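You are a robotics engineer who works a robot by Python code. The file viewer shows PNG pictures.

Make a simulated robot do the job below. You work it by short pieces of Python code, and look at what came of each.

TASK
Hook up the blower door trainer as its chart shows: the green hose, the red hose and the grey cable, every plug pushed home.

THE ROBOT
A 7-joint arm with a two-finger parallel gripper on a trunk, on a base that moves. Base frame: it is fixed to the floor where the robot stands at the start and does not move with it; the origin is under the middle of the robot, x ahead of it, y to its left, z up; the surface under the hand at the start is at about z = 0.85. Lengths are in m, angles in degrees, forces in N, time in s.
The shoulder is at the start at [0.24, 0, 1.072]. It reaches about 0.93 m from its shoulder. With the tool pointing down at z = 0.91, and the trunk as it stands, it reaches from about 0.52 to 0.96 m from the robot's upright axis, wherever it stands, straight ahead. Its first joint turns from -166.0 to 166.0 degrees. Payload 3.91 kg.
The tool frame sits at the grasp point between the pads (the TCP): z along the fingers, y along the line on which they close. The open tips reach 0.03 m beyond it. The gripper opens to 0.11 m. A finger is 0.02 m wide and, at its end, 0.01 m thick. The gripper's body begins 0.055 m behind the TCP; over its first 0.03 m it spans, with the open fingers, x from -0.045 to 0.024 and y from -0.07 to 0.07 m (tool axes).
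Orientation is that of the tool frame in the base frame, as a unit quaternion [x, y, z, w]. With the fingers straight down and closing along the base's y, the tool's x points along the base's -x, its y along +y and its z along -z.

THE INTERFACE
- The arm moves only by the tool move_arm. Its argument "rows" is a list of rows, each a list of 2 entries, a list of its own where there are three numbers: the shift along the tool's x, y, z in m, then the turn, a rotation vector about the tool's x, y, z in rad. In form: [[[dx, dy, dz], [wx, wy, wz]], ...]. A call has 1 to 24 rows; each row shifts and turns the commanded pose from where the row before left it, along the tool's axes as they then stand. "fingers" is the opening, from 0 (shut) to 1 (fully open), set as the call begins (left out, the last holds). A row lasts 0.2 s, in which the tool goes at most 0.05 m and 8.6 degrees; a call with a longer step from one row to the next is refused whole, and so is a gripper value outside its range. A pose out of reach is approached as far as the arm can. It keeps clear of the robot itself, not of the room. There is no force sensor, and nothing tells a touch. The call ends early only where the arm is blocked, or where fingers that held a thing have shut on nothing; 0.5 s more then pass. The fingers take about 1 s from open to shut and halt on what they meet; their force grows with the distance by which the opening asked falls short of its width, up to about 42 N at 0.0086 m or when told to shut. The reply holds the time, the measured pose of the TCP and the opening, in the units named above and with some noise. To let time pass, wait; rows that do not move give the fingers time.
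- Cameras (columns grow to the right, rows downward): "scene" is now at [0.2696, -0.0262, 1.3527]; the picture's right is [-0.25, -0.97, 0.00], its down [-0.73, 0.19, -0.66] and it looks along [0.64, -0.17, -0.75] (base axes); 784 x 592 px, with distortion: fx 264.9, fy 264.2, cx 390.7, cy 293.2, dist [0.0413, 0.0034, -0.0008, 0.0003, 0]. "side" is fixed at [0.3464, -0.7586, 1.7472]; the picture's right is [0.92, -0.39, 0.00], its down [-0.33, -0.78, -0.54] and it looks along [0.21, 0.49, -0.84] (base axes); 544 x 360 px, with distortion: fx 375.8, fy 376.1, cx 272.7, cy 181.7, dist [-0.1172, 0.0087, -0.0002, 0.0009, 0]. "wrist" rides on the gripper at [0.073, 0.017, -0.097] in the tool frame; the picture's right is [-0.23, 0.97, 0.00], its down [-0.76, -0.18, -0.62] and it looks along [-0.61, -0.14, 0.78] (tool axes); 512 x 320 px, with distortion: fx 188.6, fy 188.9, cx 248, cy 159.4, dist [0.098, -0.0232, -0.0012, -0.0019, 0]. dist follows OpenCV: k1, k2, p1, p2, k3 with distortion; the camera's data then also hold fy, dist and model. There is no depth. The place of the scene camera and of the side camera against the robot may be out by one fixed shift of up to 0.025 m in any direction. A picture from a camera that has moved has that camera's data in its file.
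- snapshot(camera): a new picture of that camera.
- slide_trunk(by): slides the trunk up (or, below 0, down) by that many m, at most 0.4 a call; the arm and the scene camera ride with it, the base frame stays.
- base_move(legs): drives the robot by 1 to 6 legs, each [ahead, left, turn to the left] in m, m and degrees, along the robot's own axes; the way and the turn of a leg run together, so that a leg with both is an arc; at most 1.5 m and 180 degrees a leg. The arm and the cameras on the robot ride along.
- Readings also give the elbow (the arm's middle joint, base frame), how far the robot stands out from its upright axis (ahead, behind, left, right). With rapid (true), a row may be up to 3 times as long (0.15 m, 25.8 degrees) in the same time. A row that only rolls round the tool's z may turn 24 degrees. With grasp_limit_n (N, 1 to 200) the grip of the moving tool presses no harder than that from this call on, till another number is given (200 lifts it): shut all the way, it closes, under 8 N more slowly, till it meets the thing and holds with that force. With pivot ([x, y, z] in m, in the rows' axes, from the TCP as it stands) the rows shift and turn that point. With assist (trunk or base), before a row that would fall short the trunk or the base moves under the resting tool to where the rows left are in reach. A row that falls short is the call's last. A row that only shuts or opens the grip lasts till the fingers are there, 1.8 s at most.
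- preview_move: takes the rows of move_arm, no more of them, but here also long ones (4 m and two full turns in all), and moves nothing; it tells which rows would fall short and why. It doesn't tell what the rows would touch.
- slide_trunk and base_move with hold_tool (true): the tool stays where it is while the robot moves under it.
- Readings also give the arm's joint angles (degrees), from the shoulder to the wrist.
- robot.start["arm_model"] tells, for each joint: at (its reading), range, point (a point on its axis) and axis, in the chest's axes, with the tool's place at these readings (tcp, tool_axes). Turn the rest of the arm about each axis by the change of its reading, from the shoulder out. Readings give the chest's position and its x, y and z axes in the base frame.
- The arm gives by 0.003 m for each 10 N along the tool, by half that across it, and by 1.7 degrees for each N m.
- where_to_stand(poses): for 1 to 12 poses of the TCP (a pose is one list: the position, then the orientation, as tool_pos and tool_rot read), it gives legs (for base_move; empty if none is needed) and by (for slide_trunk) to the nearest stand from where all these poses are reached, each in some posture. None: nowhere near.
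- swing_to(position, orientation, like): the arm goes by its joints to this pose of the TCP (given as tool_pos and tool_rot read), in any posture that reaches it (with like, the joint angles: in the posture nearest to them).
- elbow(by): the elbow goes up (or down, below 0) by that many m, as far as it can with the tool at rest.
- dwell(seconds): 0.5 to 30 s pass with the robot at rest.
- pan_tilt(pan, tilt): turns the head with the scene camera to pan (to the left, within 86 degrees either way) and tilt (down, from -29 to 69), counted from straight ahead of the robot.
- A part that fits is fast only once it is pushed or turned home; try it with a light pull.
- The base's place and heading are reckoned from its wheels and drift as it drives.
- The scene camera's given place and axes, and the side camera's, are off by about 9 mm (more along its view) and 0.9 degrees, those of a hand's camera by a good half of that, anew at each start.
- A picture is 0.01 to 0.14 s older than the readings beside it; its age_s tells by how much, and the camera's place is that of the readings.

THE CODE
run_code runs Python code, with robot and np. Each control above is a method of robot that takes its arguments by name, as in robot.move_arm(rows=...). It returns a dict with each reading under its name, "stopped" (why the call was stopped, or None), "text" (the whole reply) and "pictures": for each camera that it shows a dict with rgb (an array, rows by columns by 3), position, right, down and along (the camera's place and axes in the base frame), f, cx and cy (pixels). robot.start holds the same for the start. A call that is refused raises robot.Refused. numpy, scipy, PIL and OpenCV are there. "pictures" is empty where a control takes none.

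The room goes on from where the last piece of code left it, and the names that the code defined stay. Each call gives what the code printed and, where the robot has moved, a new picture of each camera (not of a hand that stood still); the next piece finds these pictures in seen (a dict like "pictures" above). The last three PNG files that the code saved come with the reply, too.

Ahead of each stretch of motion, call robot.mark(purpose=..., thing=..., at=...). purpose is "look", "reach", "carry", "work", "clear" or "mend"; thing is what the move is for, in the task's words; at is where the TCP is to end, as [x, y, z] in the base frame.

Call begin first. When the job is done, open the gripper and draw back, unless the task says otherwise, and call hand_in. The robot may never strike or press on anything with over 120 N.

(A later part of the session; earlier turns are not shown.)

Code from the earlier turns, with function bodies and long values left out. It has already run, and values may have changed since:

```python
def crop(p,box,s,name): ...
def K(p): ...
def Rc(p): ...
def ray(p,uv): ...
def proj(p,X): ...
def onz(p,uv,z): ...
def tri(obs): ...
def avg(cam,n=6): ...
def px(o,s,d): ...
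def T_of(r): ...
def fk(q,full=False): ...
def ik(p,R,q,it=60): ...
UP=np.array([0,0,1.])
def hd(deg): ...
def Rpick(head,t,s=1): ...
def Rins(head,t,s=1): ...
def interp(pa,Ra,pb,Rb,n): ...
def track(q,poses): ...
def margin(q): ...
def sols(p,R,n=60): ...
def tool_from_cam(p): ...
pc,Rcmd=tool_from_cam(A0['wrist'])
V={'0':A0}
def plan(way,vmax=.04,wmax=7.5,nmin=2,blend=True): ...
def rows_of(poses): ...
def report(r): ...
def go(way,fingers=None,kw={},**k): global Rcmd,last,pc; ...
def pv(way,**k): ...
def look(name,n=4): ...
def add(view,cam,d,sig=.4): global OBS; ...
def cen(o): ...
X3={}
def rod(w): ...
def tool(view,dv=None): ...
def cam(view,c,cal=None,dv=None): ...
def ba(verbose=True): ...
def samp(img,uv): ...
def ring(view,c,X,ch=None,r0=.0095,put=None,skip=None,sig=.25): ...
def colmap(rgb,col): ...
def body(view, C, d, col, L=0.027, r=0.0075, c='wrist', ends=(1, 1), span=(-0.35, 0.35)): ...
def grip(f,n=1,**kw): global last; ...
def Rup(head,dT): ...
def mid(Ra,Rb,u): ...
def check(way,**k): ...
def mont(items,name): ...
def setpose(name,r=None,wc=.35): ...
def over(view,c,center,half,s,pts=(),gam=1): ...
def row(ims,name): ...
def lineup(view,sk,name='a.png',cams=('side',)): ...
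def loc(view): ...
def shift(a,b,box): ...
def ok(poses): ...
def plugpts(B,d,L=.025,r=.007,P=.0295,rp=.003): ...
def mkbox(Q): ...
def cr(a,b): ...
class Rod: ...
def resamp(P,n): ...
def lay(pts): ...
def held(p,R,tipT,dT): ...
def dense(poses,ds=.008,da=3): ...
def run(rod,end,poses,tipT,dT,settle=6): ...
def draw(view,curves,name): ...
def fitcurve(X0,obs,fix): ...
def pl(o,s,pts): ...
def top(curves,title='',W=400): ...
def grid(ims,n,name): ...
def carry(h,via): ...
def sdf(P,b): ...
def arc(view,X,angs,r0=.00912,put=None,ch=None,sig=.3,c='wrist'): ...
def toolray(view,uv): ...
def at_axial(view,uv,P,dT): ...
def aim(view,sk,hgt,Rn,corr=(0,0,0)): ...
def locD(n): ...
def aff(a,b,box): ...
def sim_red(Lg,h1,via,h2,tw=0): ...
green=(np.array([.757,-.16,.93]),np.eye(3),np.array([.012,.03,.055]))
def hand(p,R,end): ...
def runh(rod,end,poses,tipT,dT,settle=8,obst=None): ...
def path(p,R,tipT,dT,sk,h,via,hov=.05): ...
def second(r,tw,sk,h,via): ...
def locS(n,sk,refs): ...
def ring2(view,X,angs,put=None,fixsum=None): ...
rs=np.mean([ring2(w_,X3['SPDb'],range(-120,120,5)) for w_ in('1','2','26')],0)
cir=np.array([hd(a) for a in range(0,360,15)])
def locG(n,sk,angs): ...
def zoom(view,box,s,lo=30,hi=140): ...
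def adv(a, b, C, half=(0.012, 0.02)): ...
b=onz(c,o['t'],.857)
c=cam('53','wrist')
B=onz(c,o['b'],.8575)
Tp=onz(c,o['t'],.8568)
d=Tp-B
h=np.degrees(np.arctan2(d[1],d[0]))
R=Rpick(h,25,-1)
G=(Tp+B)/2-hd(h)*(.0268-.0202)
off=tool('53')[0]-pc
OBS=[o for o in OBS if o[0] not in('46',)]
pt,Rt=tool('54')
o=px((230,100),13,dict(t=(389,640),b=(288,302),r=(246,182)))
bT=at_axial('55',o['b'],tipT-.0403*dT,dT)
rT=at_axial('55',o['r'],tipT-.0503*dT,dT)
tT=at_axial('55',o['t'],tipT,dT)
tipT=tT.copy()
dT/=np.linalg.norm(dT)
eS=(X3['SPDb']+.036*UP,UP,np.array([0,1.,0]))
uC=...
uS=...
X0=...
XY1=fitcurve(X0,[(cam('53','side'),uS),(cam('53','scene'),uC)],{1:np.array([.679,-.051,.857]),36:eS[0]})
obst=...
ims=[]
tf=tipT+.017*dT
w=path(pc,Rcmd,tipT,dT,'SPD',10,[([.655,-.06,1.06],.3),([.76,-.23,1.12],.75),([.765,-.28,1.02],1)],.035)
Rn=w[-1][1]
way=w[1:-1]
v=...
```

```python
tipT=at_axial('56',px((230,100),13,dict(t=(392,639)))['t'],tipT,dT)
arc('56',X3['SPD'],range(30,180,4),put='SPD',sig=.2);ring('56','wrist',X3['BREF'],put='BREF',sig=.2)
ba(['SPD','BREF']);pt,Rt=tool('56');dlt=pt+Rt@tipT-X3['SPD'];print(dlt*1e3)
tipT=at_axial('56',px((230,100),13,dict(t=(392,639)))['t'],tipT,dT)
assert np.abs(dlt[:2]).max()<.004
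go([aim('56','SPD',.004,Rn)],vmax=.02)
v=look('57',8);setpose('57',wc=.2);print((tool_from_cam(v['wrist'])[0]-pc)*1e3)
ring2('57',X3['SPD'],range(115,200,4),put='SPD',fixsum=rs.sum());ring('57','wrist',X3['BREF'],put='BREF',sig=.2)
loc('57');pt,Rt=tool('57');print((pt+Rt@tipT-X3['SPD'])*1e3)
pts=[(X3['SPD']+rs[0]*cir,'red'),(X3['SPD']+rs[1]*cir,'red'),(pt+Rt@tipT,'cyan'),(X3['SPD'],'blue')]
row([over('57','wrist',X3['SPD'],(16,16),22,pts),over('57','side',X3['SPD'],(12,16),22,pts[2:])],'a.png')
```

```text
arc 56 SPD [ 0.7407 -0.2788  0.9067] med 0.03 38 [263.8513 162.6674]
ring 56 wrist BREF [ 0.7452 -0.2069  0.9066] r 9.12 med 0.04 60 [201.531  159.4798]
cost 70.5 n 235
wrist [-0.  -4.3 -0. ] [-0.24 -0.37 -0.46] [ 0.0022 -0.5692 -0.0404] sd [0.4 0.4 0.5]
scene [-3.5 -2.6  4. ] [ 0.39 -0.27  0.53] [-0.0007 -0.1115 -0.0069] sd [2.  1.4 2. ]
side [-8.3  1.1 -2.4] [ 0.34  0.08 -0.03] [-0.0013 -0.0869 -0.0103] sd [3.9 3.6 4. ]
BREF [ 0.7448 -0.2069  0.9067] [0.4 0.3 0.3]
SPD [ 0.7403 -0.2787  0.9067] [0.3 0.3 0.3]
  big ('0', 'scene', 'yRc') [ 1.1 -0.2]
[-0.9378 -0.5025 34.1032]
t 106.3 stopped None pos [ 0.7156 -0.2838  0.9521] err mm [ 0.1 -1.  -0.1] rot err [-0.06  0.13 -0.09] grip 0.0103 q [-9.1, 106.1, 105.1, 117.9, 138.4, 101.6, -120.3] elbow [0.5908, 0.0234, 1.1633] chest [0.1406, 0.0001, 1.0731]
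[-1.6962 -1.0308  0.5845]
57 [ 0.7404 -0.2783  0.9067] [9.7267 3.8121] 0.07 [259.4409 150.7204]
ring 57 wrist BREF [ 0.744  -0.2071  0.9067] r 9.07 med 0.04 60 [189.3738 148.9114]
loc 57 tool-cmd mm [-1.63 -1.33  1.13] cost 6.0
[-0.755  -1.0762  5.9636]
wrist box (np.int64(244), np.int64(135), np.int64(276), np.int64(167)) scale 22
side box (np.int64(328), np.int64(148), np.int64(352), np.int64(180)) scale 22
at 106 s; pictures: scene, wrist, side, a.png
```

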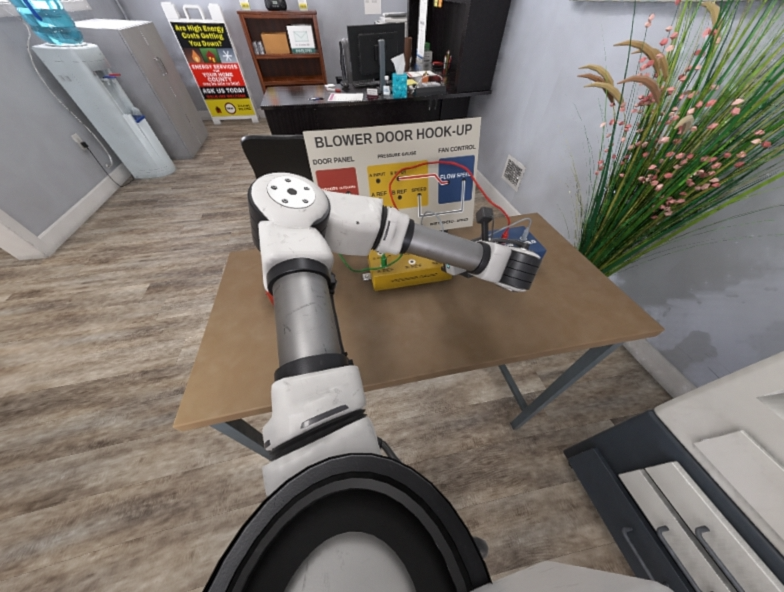

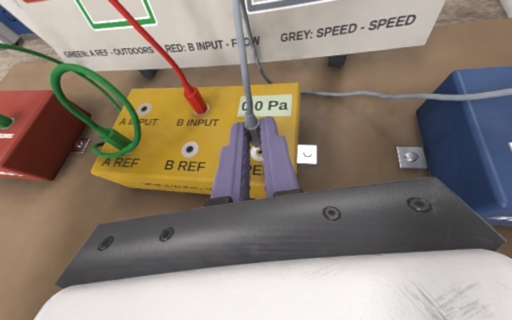

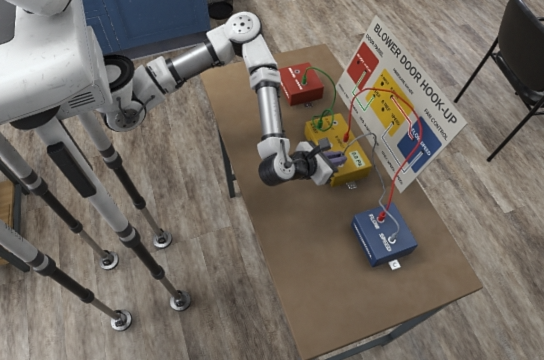

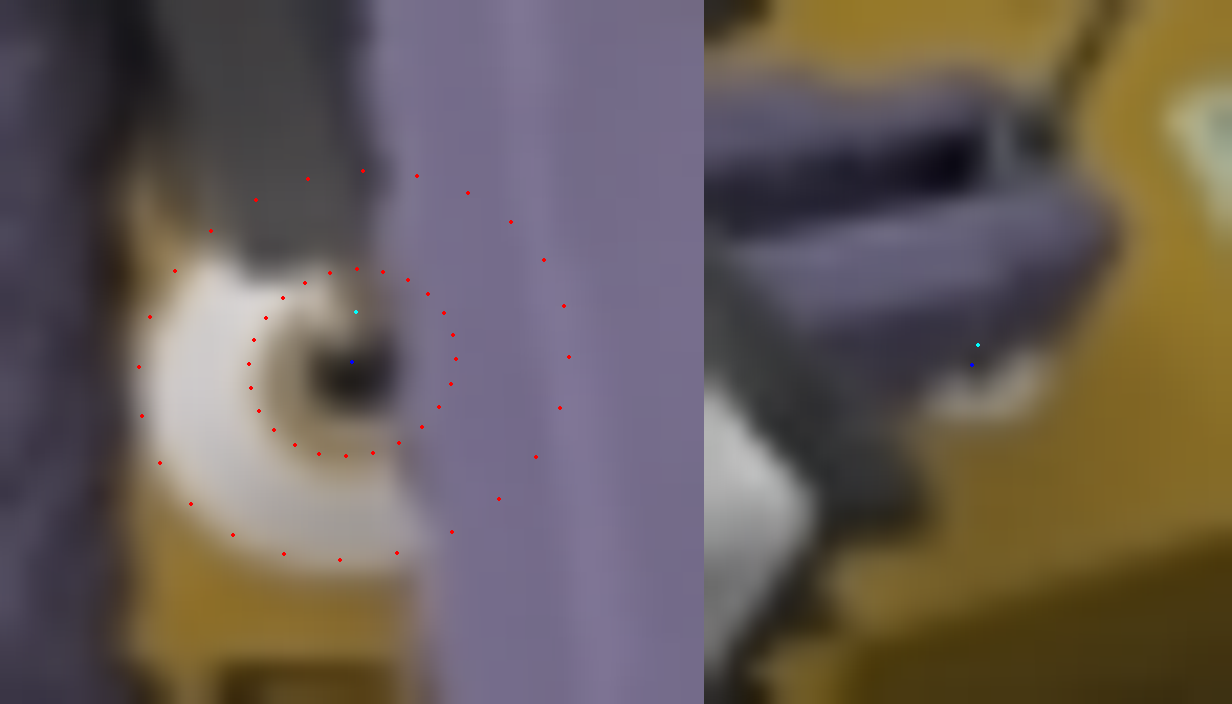

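```python
arc('57',X3['SPD'],range(60,200,4),put='SPD',sig=.15,r0=.00908);print(np.array([244+354.5/22-.5,135+375.5/22-.5]))
loc('57');pt,Rt=tool('57');dlt=pt+Rt@tipT-X3['SPD'];print(dlt*1e3)
robot.mark(purpose='work',thing='push grey cable plug into SPEED on the pressure gauge',at=(pc-dlt-.014*UP).tolist())
go([(pc-dlt+.0025*UP,Rn)],vmax=.003,nmin=1)
v=look('58',8);setpose('58',wc=.2);print((tool_from_cam(v['wrist'])[0]-pc)*1e3)
arc('58',X3['SPD'],range(68,200,4),put='SPD',sig=.15,r0=.00908);ring('58','wrist',X3['BREF'],put='BREF',sig=.2)
loc('58');pt,Rt=tool('58');dlt=pt+Rt@tipT-X3['SPD'];print(dlt*1e3)
pts=[(X3['SPD']+rs[0]*cir,'red'),(X3['SPD']+rs[1]*cir,'red'),(pt+Rt@tipT,'cyan'),(X3['SPD'],'blue')]
row([over('58','wrist',X3['SPD'],(16,16),22,pts)],'a.png')
```

```text
arc 57 SPD [ 0.7397 -0.2787  0.9067] med 0.07 35 [259.4886 151.5457]
[259.6136 151.5682]
loc 57 tool-cmd mm [-1.08 -1.28  1.27] cost 1.0
[-0.2107 -1.0224  6.1017]
t 107.2 stopped None pos [ 0.7168 -0.2824  0.9487] err mm [ 1.1 -0.6  0.1] rot err [-0.07  0.23 -0.09] grip 0.0103 q [-9.2, 105.7, 105.5, 118.0, 138.8, 101.5, -120.6] elbow [0.5873, 0.0214, 1.1633] chest [0.1407, 0.0002, 1.0729]
[ 0.4467 -1.0436 -0.4519]
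arc 58 SPD [ 0.7412 -0.2784  0.9067] med 0.07 33 [259.8905 149.5441]
ring 58 wrist BREF [ 0.7455 -0.2072  0.9067] r 9.1 med 0.05 60 [188.1352 146.9996]
loc 58 tool-cmd mm [-0.85 -1.21  0.34] cost 2.4
[0.1459 0.0593 1.5198]
wrist box (np.int64(244), np.int64(134), np.int64(276), np.int64(166)) scale 22
at 107 s; pictures: scene, wrist, side, a.png
```

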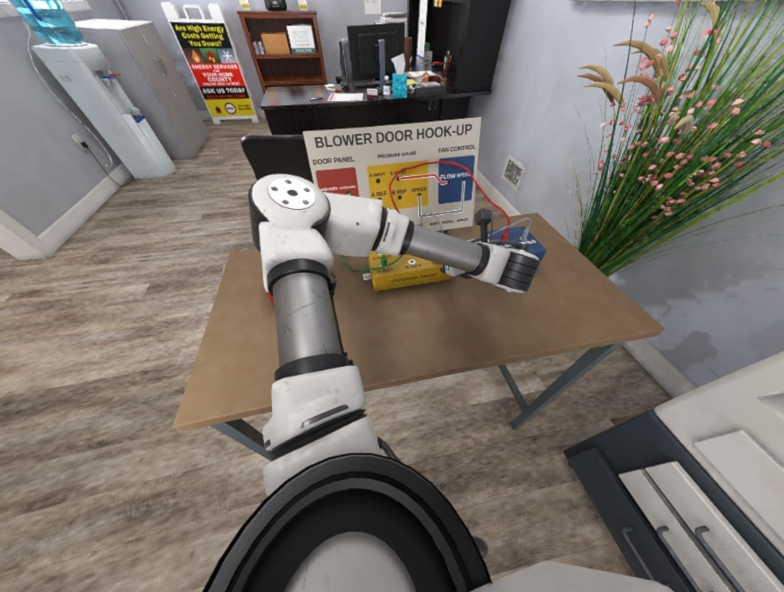

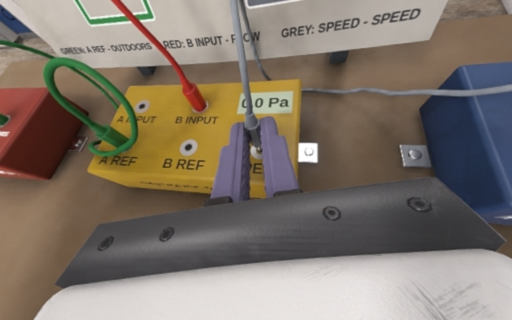

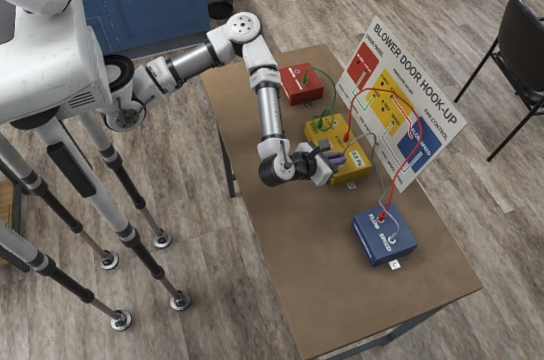

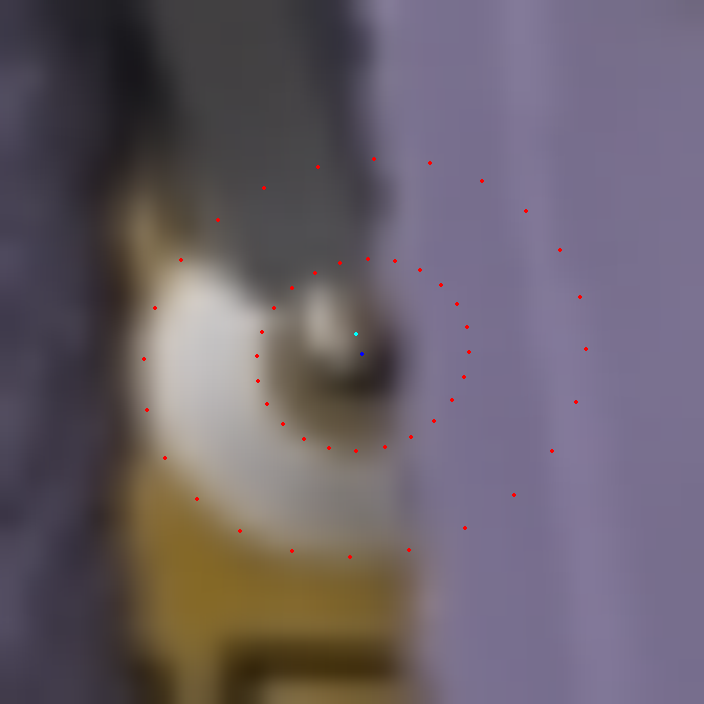

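```python
a=pc+[0,-.0001,-.003]
go([(a,Rn),(a+hd(10)*.0003+[0,0,-.006],Rn)],vmax=.003,blend=False)
e=locG('59','SPD',None);PR=X3['BREF']+[-.008,0,0];z=adv('58','59',PR,(.018,.02))
if z<-5:
    a=pc+[0,0,-.009]
    go([(a,Rn),(a+hd(10)*.0008+[0,0,-.0045],Rn)],vmax=.004,blend=False)
    e=locG('60','SPD',None);adv('59','60',PR,(.018,.02))
    mont([(V[w_]['wrist'],(230,100,280,170),9) for w_ in ['51','59','60']],'a.png')
else: mont([(V[w_]['wrist'],(230,100,280,170),11) for w_ in ['58','59']],'a.png')
```

```text
t 108.6 stopped None pos [ 0.7156 -0.283   0.9411] err mm [-0.4 -1.2  1.5] rot err [-0.19 -0.13 -0.06] grip 0.0103 q [-8.8, 105.1, 106.3, 117.8, 139.7, 101.6, -121.2] elbow [0.5907, 0.0196, 1.1549] chest [0.1406, 0.0003, 1.073]
cam-cmd [-0.4547  0.4004  2.6822]
tip [ 0.9986  1.5739 -5.0457]
down only -7.1 free [-0.01 -0.49 -6.66]
t 109.9 stopped None pos [ 0.7151 -0.2831  0.9326] err mm [-1.7 -1.4  6.5] rot err [-0.04 -0.53 -0.25] grip 0.0103 q [-8.4, 104.2, 107.5, 117.6, 141.1, 101.6, -121.9] elbow [0.5929, 0.0185, 1.1506] chest [0.138, -0.0001, 1.0747]
cam-cmd [-2.3282 -0.5388  7.5243]
tip [  0.2476   0.7631 -13.4913]
down only -8.1 free [-0.16 -0.14 -7.9 ]
at 110 s; pictures: scene, wrist, side, a.png
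```

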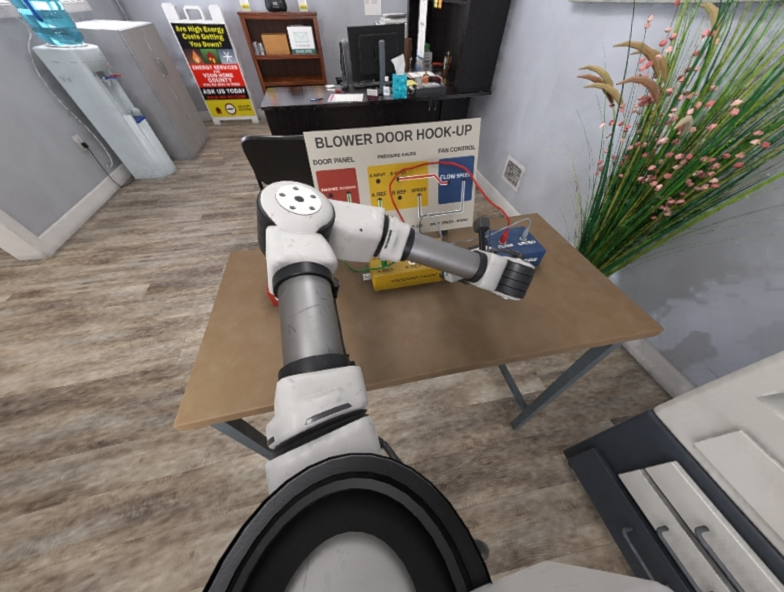

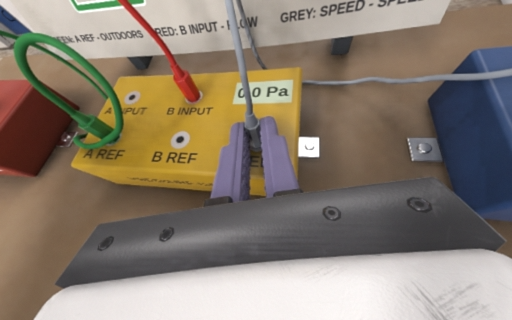

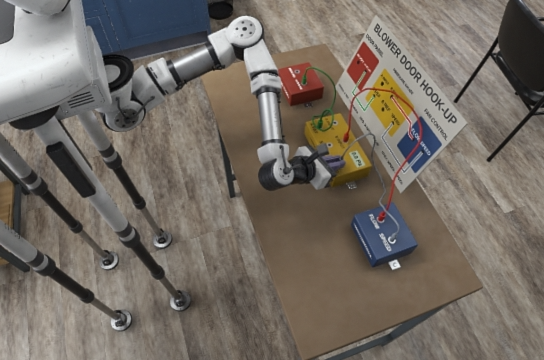

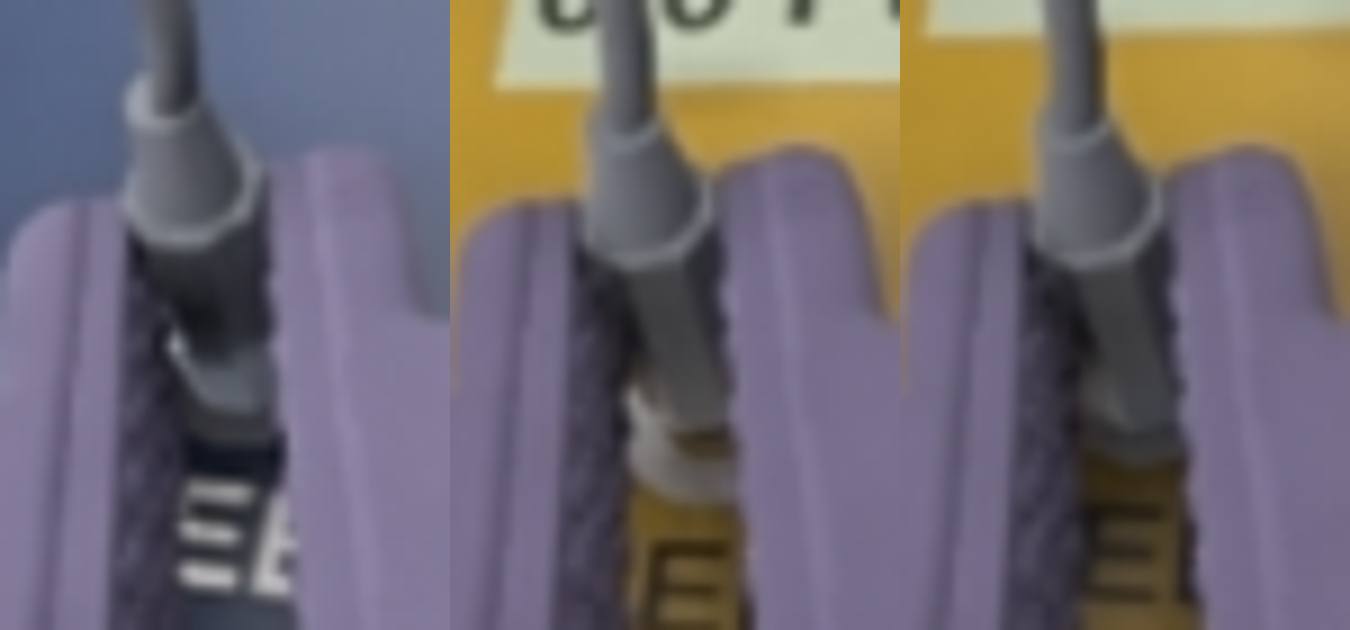

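```python
tgt=pc-hd(10)*.0011+[0,0,.0081]
robot.mark(purpose='work',thing='light pull on grey cable plug in gauge SPEED',at=tgt.tolist())
go([(tgt,Rn)],vmax=.006)
e=locG('61','SPD',None);z=adv('60','61',PR,(.018,.02))
Re=Rpick(5,55);back=[(pc-.06*Rcmd[:,2],Rcmd),(pc-.105*Rcmd[:,2]+[0,-.01,.01],Re)]
if z<.7 and ok(back):
    robot.mark(purpose='clear',thing='grey cable plug in gauge SPEED',at=back[-1][0].tolist())
    grip(.45)
    v=look('62',8);setpose('62',wc=.2)
    go(back,fingers=1,vmax=.03)
    v=look('63',8);setpose('63',wc=.2)
    row([over('62','wrist',X3['SPD']+.012*UP,(25,30),10),over('62','wrist',X3['BIN']+.012*UP,(25,30),10),over('63','wrist',X3['SPD']+.012*UP,(25,30),10)],'a.png')
    crop(v['wrist'],(0,0,512,200),3,'b.png')
    crop(v['side'],(265,50,435,280),5,'c.png')
```

```text
t 110.8 stopped None pos [ 0.7154 -0.2829  0.9329] err mm [-0.3 -1.  -1.3] rot err [-0.2   0.22 -0.3 ] grip 0.0103 q [-8.8, 104.4, 106.9, 117.9, 140.4, 101.3, -121.5] elbow [0.5934, 0.0224, 1.1552] chest [0.1401, -0.0011, 1.0726]
cam-cmd [-0.4072 -1.2069 -1.5371]
tip [  0.5564  -0.2889 -14.8079]
down only 0.1 free [ 0.36  0.22 -0.3 ]
every row is in reach
t 111.6 stopped None pos [ 0.7161 -0.2815  0.9343] err mm [0.4 0.4 0.1] rot err [-0.18  0.22  0.52] grip 0.0494 q [-8.7, 104.4, 106.8, 117.6, 140.1, 101.7, -121.5] elbow [0.5934, 0.0224, 1.1552] chest [0.1398, -0.0009, 1.073]
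t 113.2 stopped None pos [ 0.6237 -0.3076  0.9899] err mm [ 1.   0.4 -0.2] rot err [-0.28 -0.09  0.02] grip 0.1101 q [-7.0, 110.4, 94.6, 126.0, 122.2, 104.8, -121.7] elbow [0.581, 0.0061, 1.1939] chest [0.1397, -0.0004, 1.072]
wrist box (np.int64(232), np.int64(105), np.int64(282), np.int64(165)) scale 10
wrist box (np.int64(164), np.int64(57), np.int64(214), np.int64(117)) scale 10
wrist box (np.int64(210), np.int64(50), np.int64(260), np.int64(110)) scale 10
at 113 s; pictures: scene, wrist, side, a.png, b.png, c.png
```

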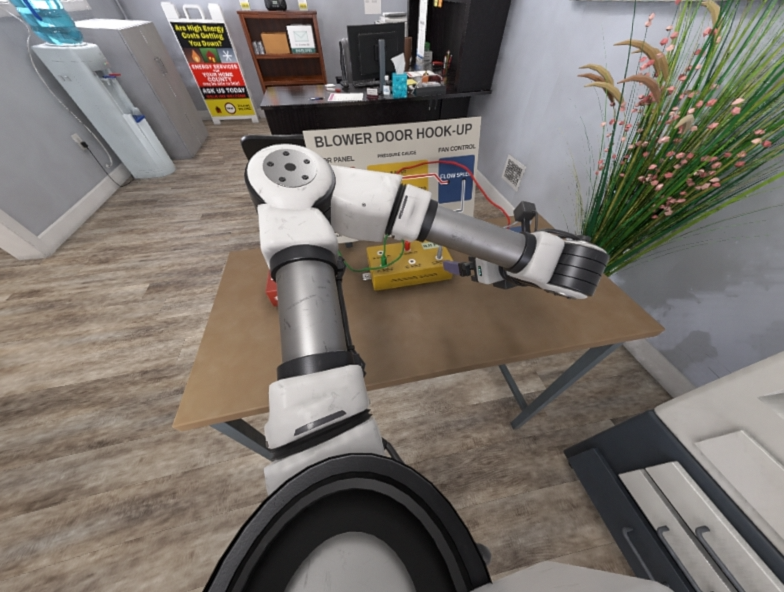

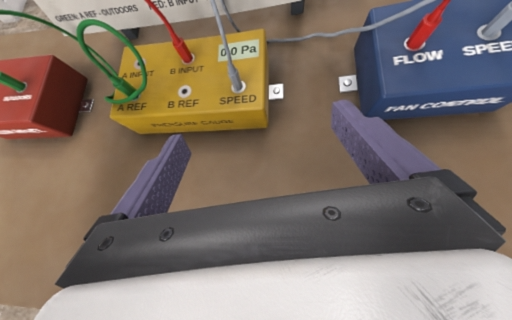

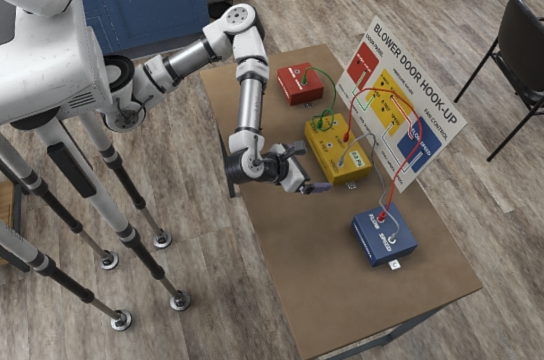

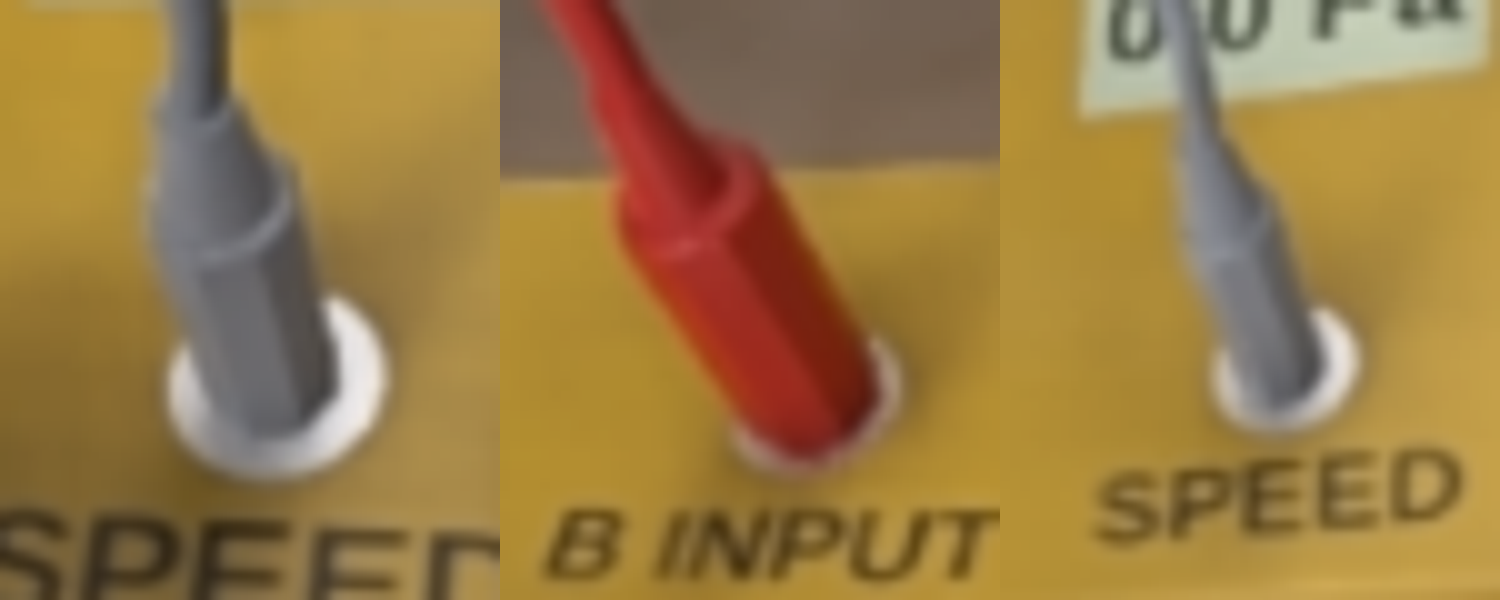

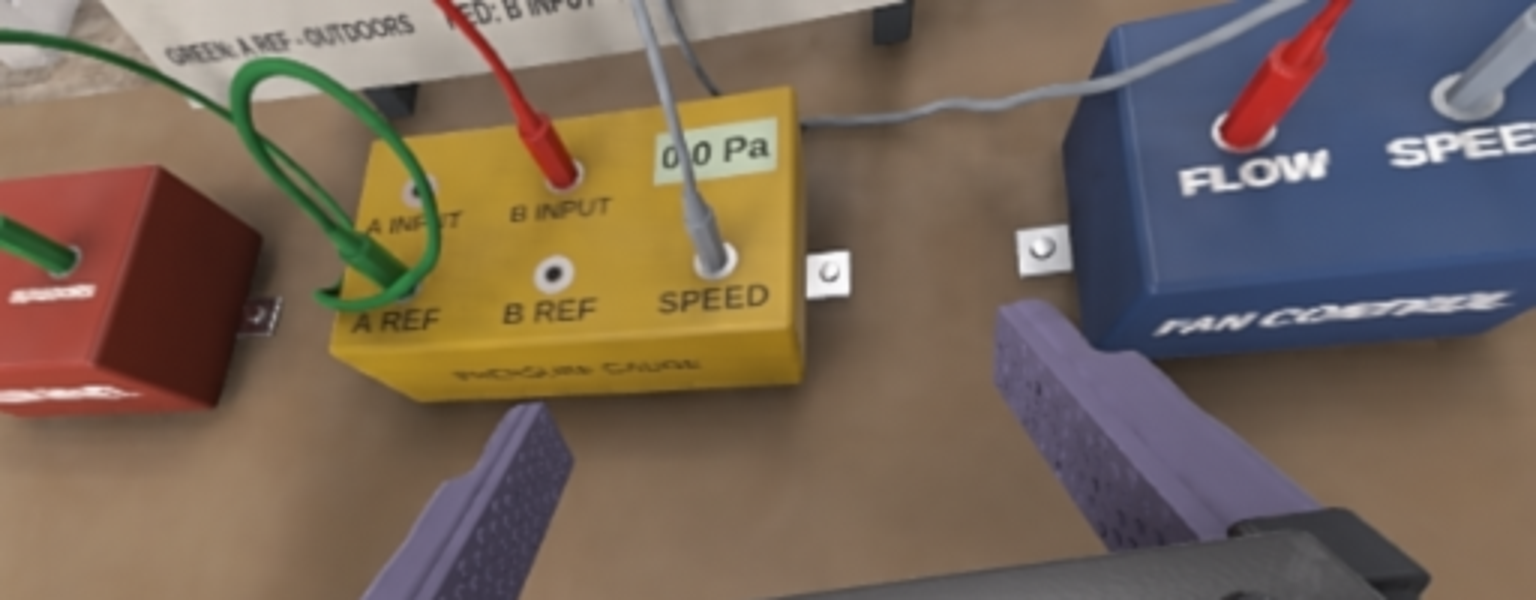

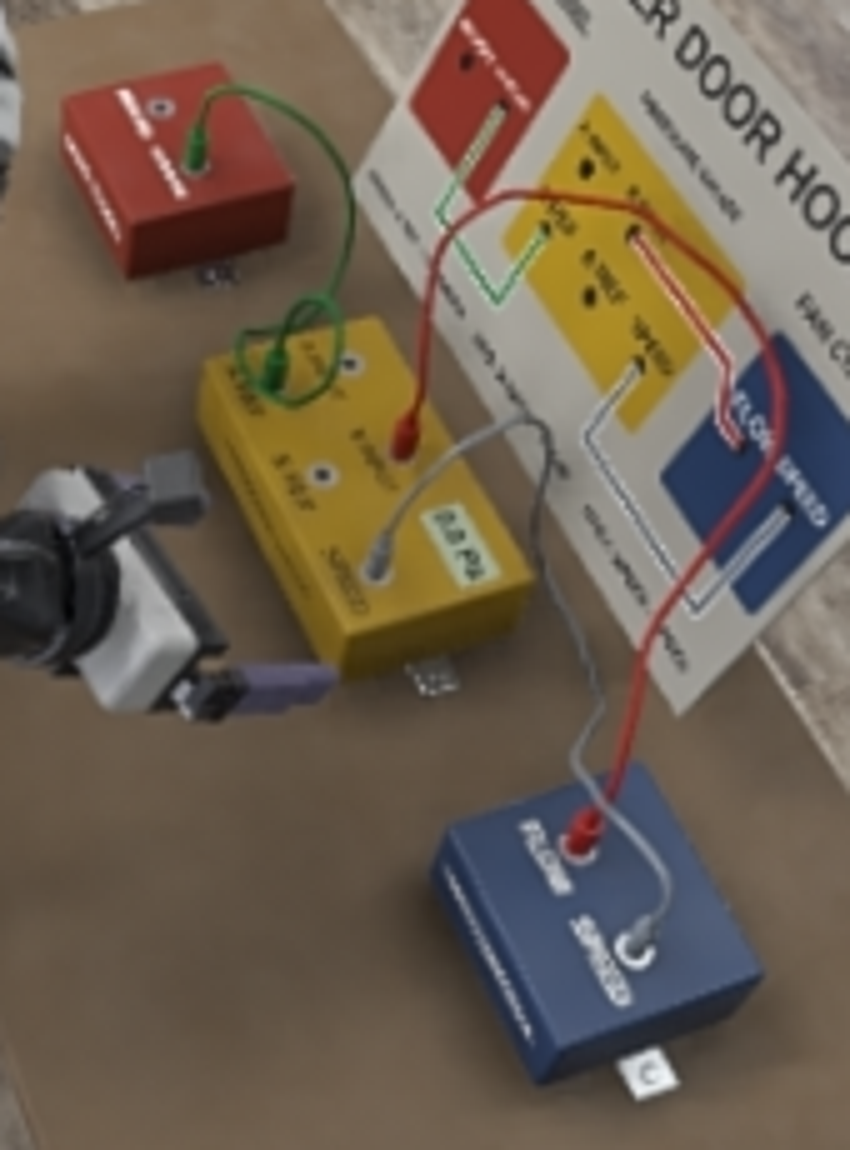

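```python
C=X3['AREF']+.018*UP
row([over('13','scene',C,(10,14),16),over('63','scene',C,(10,14),16),over('34','wrist',C,(22,22),10),over('63','wrist',X3['SPDb']+.005*UP,(20,22),10)],'a.png')
```

```text
scene box (np.int64(373), np.int64(246), np.int64(393), np.int64(274)) scale 16
scene box (np.int64(373), np.int64(246), np.int64(393), np.int64(274)) scale 16
wrist box (np.int64(170), np.int64(144), np.int64(214), np.int64(188)) scale 10
wrist box (np.int64(474), np.int64(5), np.int64(514), np.int64(49)) scale 10
at 113 s; pictures: a.png
```

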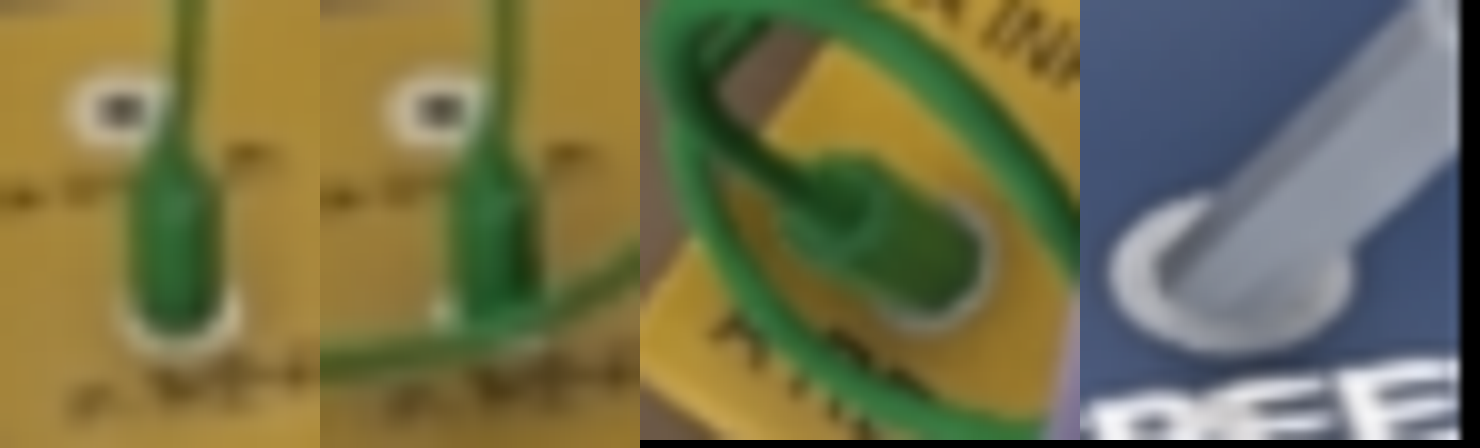

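Request:
hand_in()

```text
Handed in.
```

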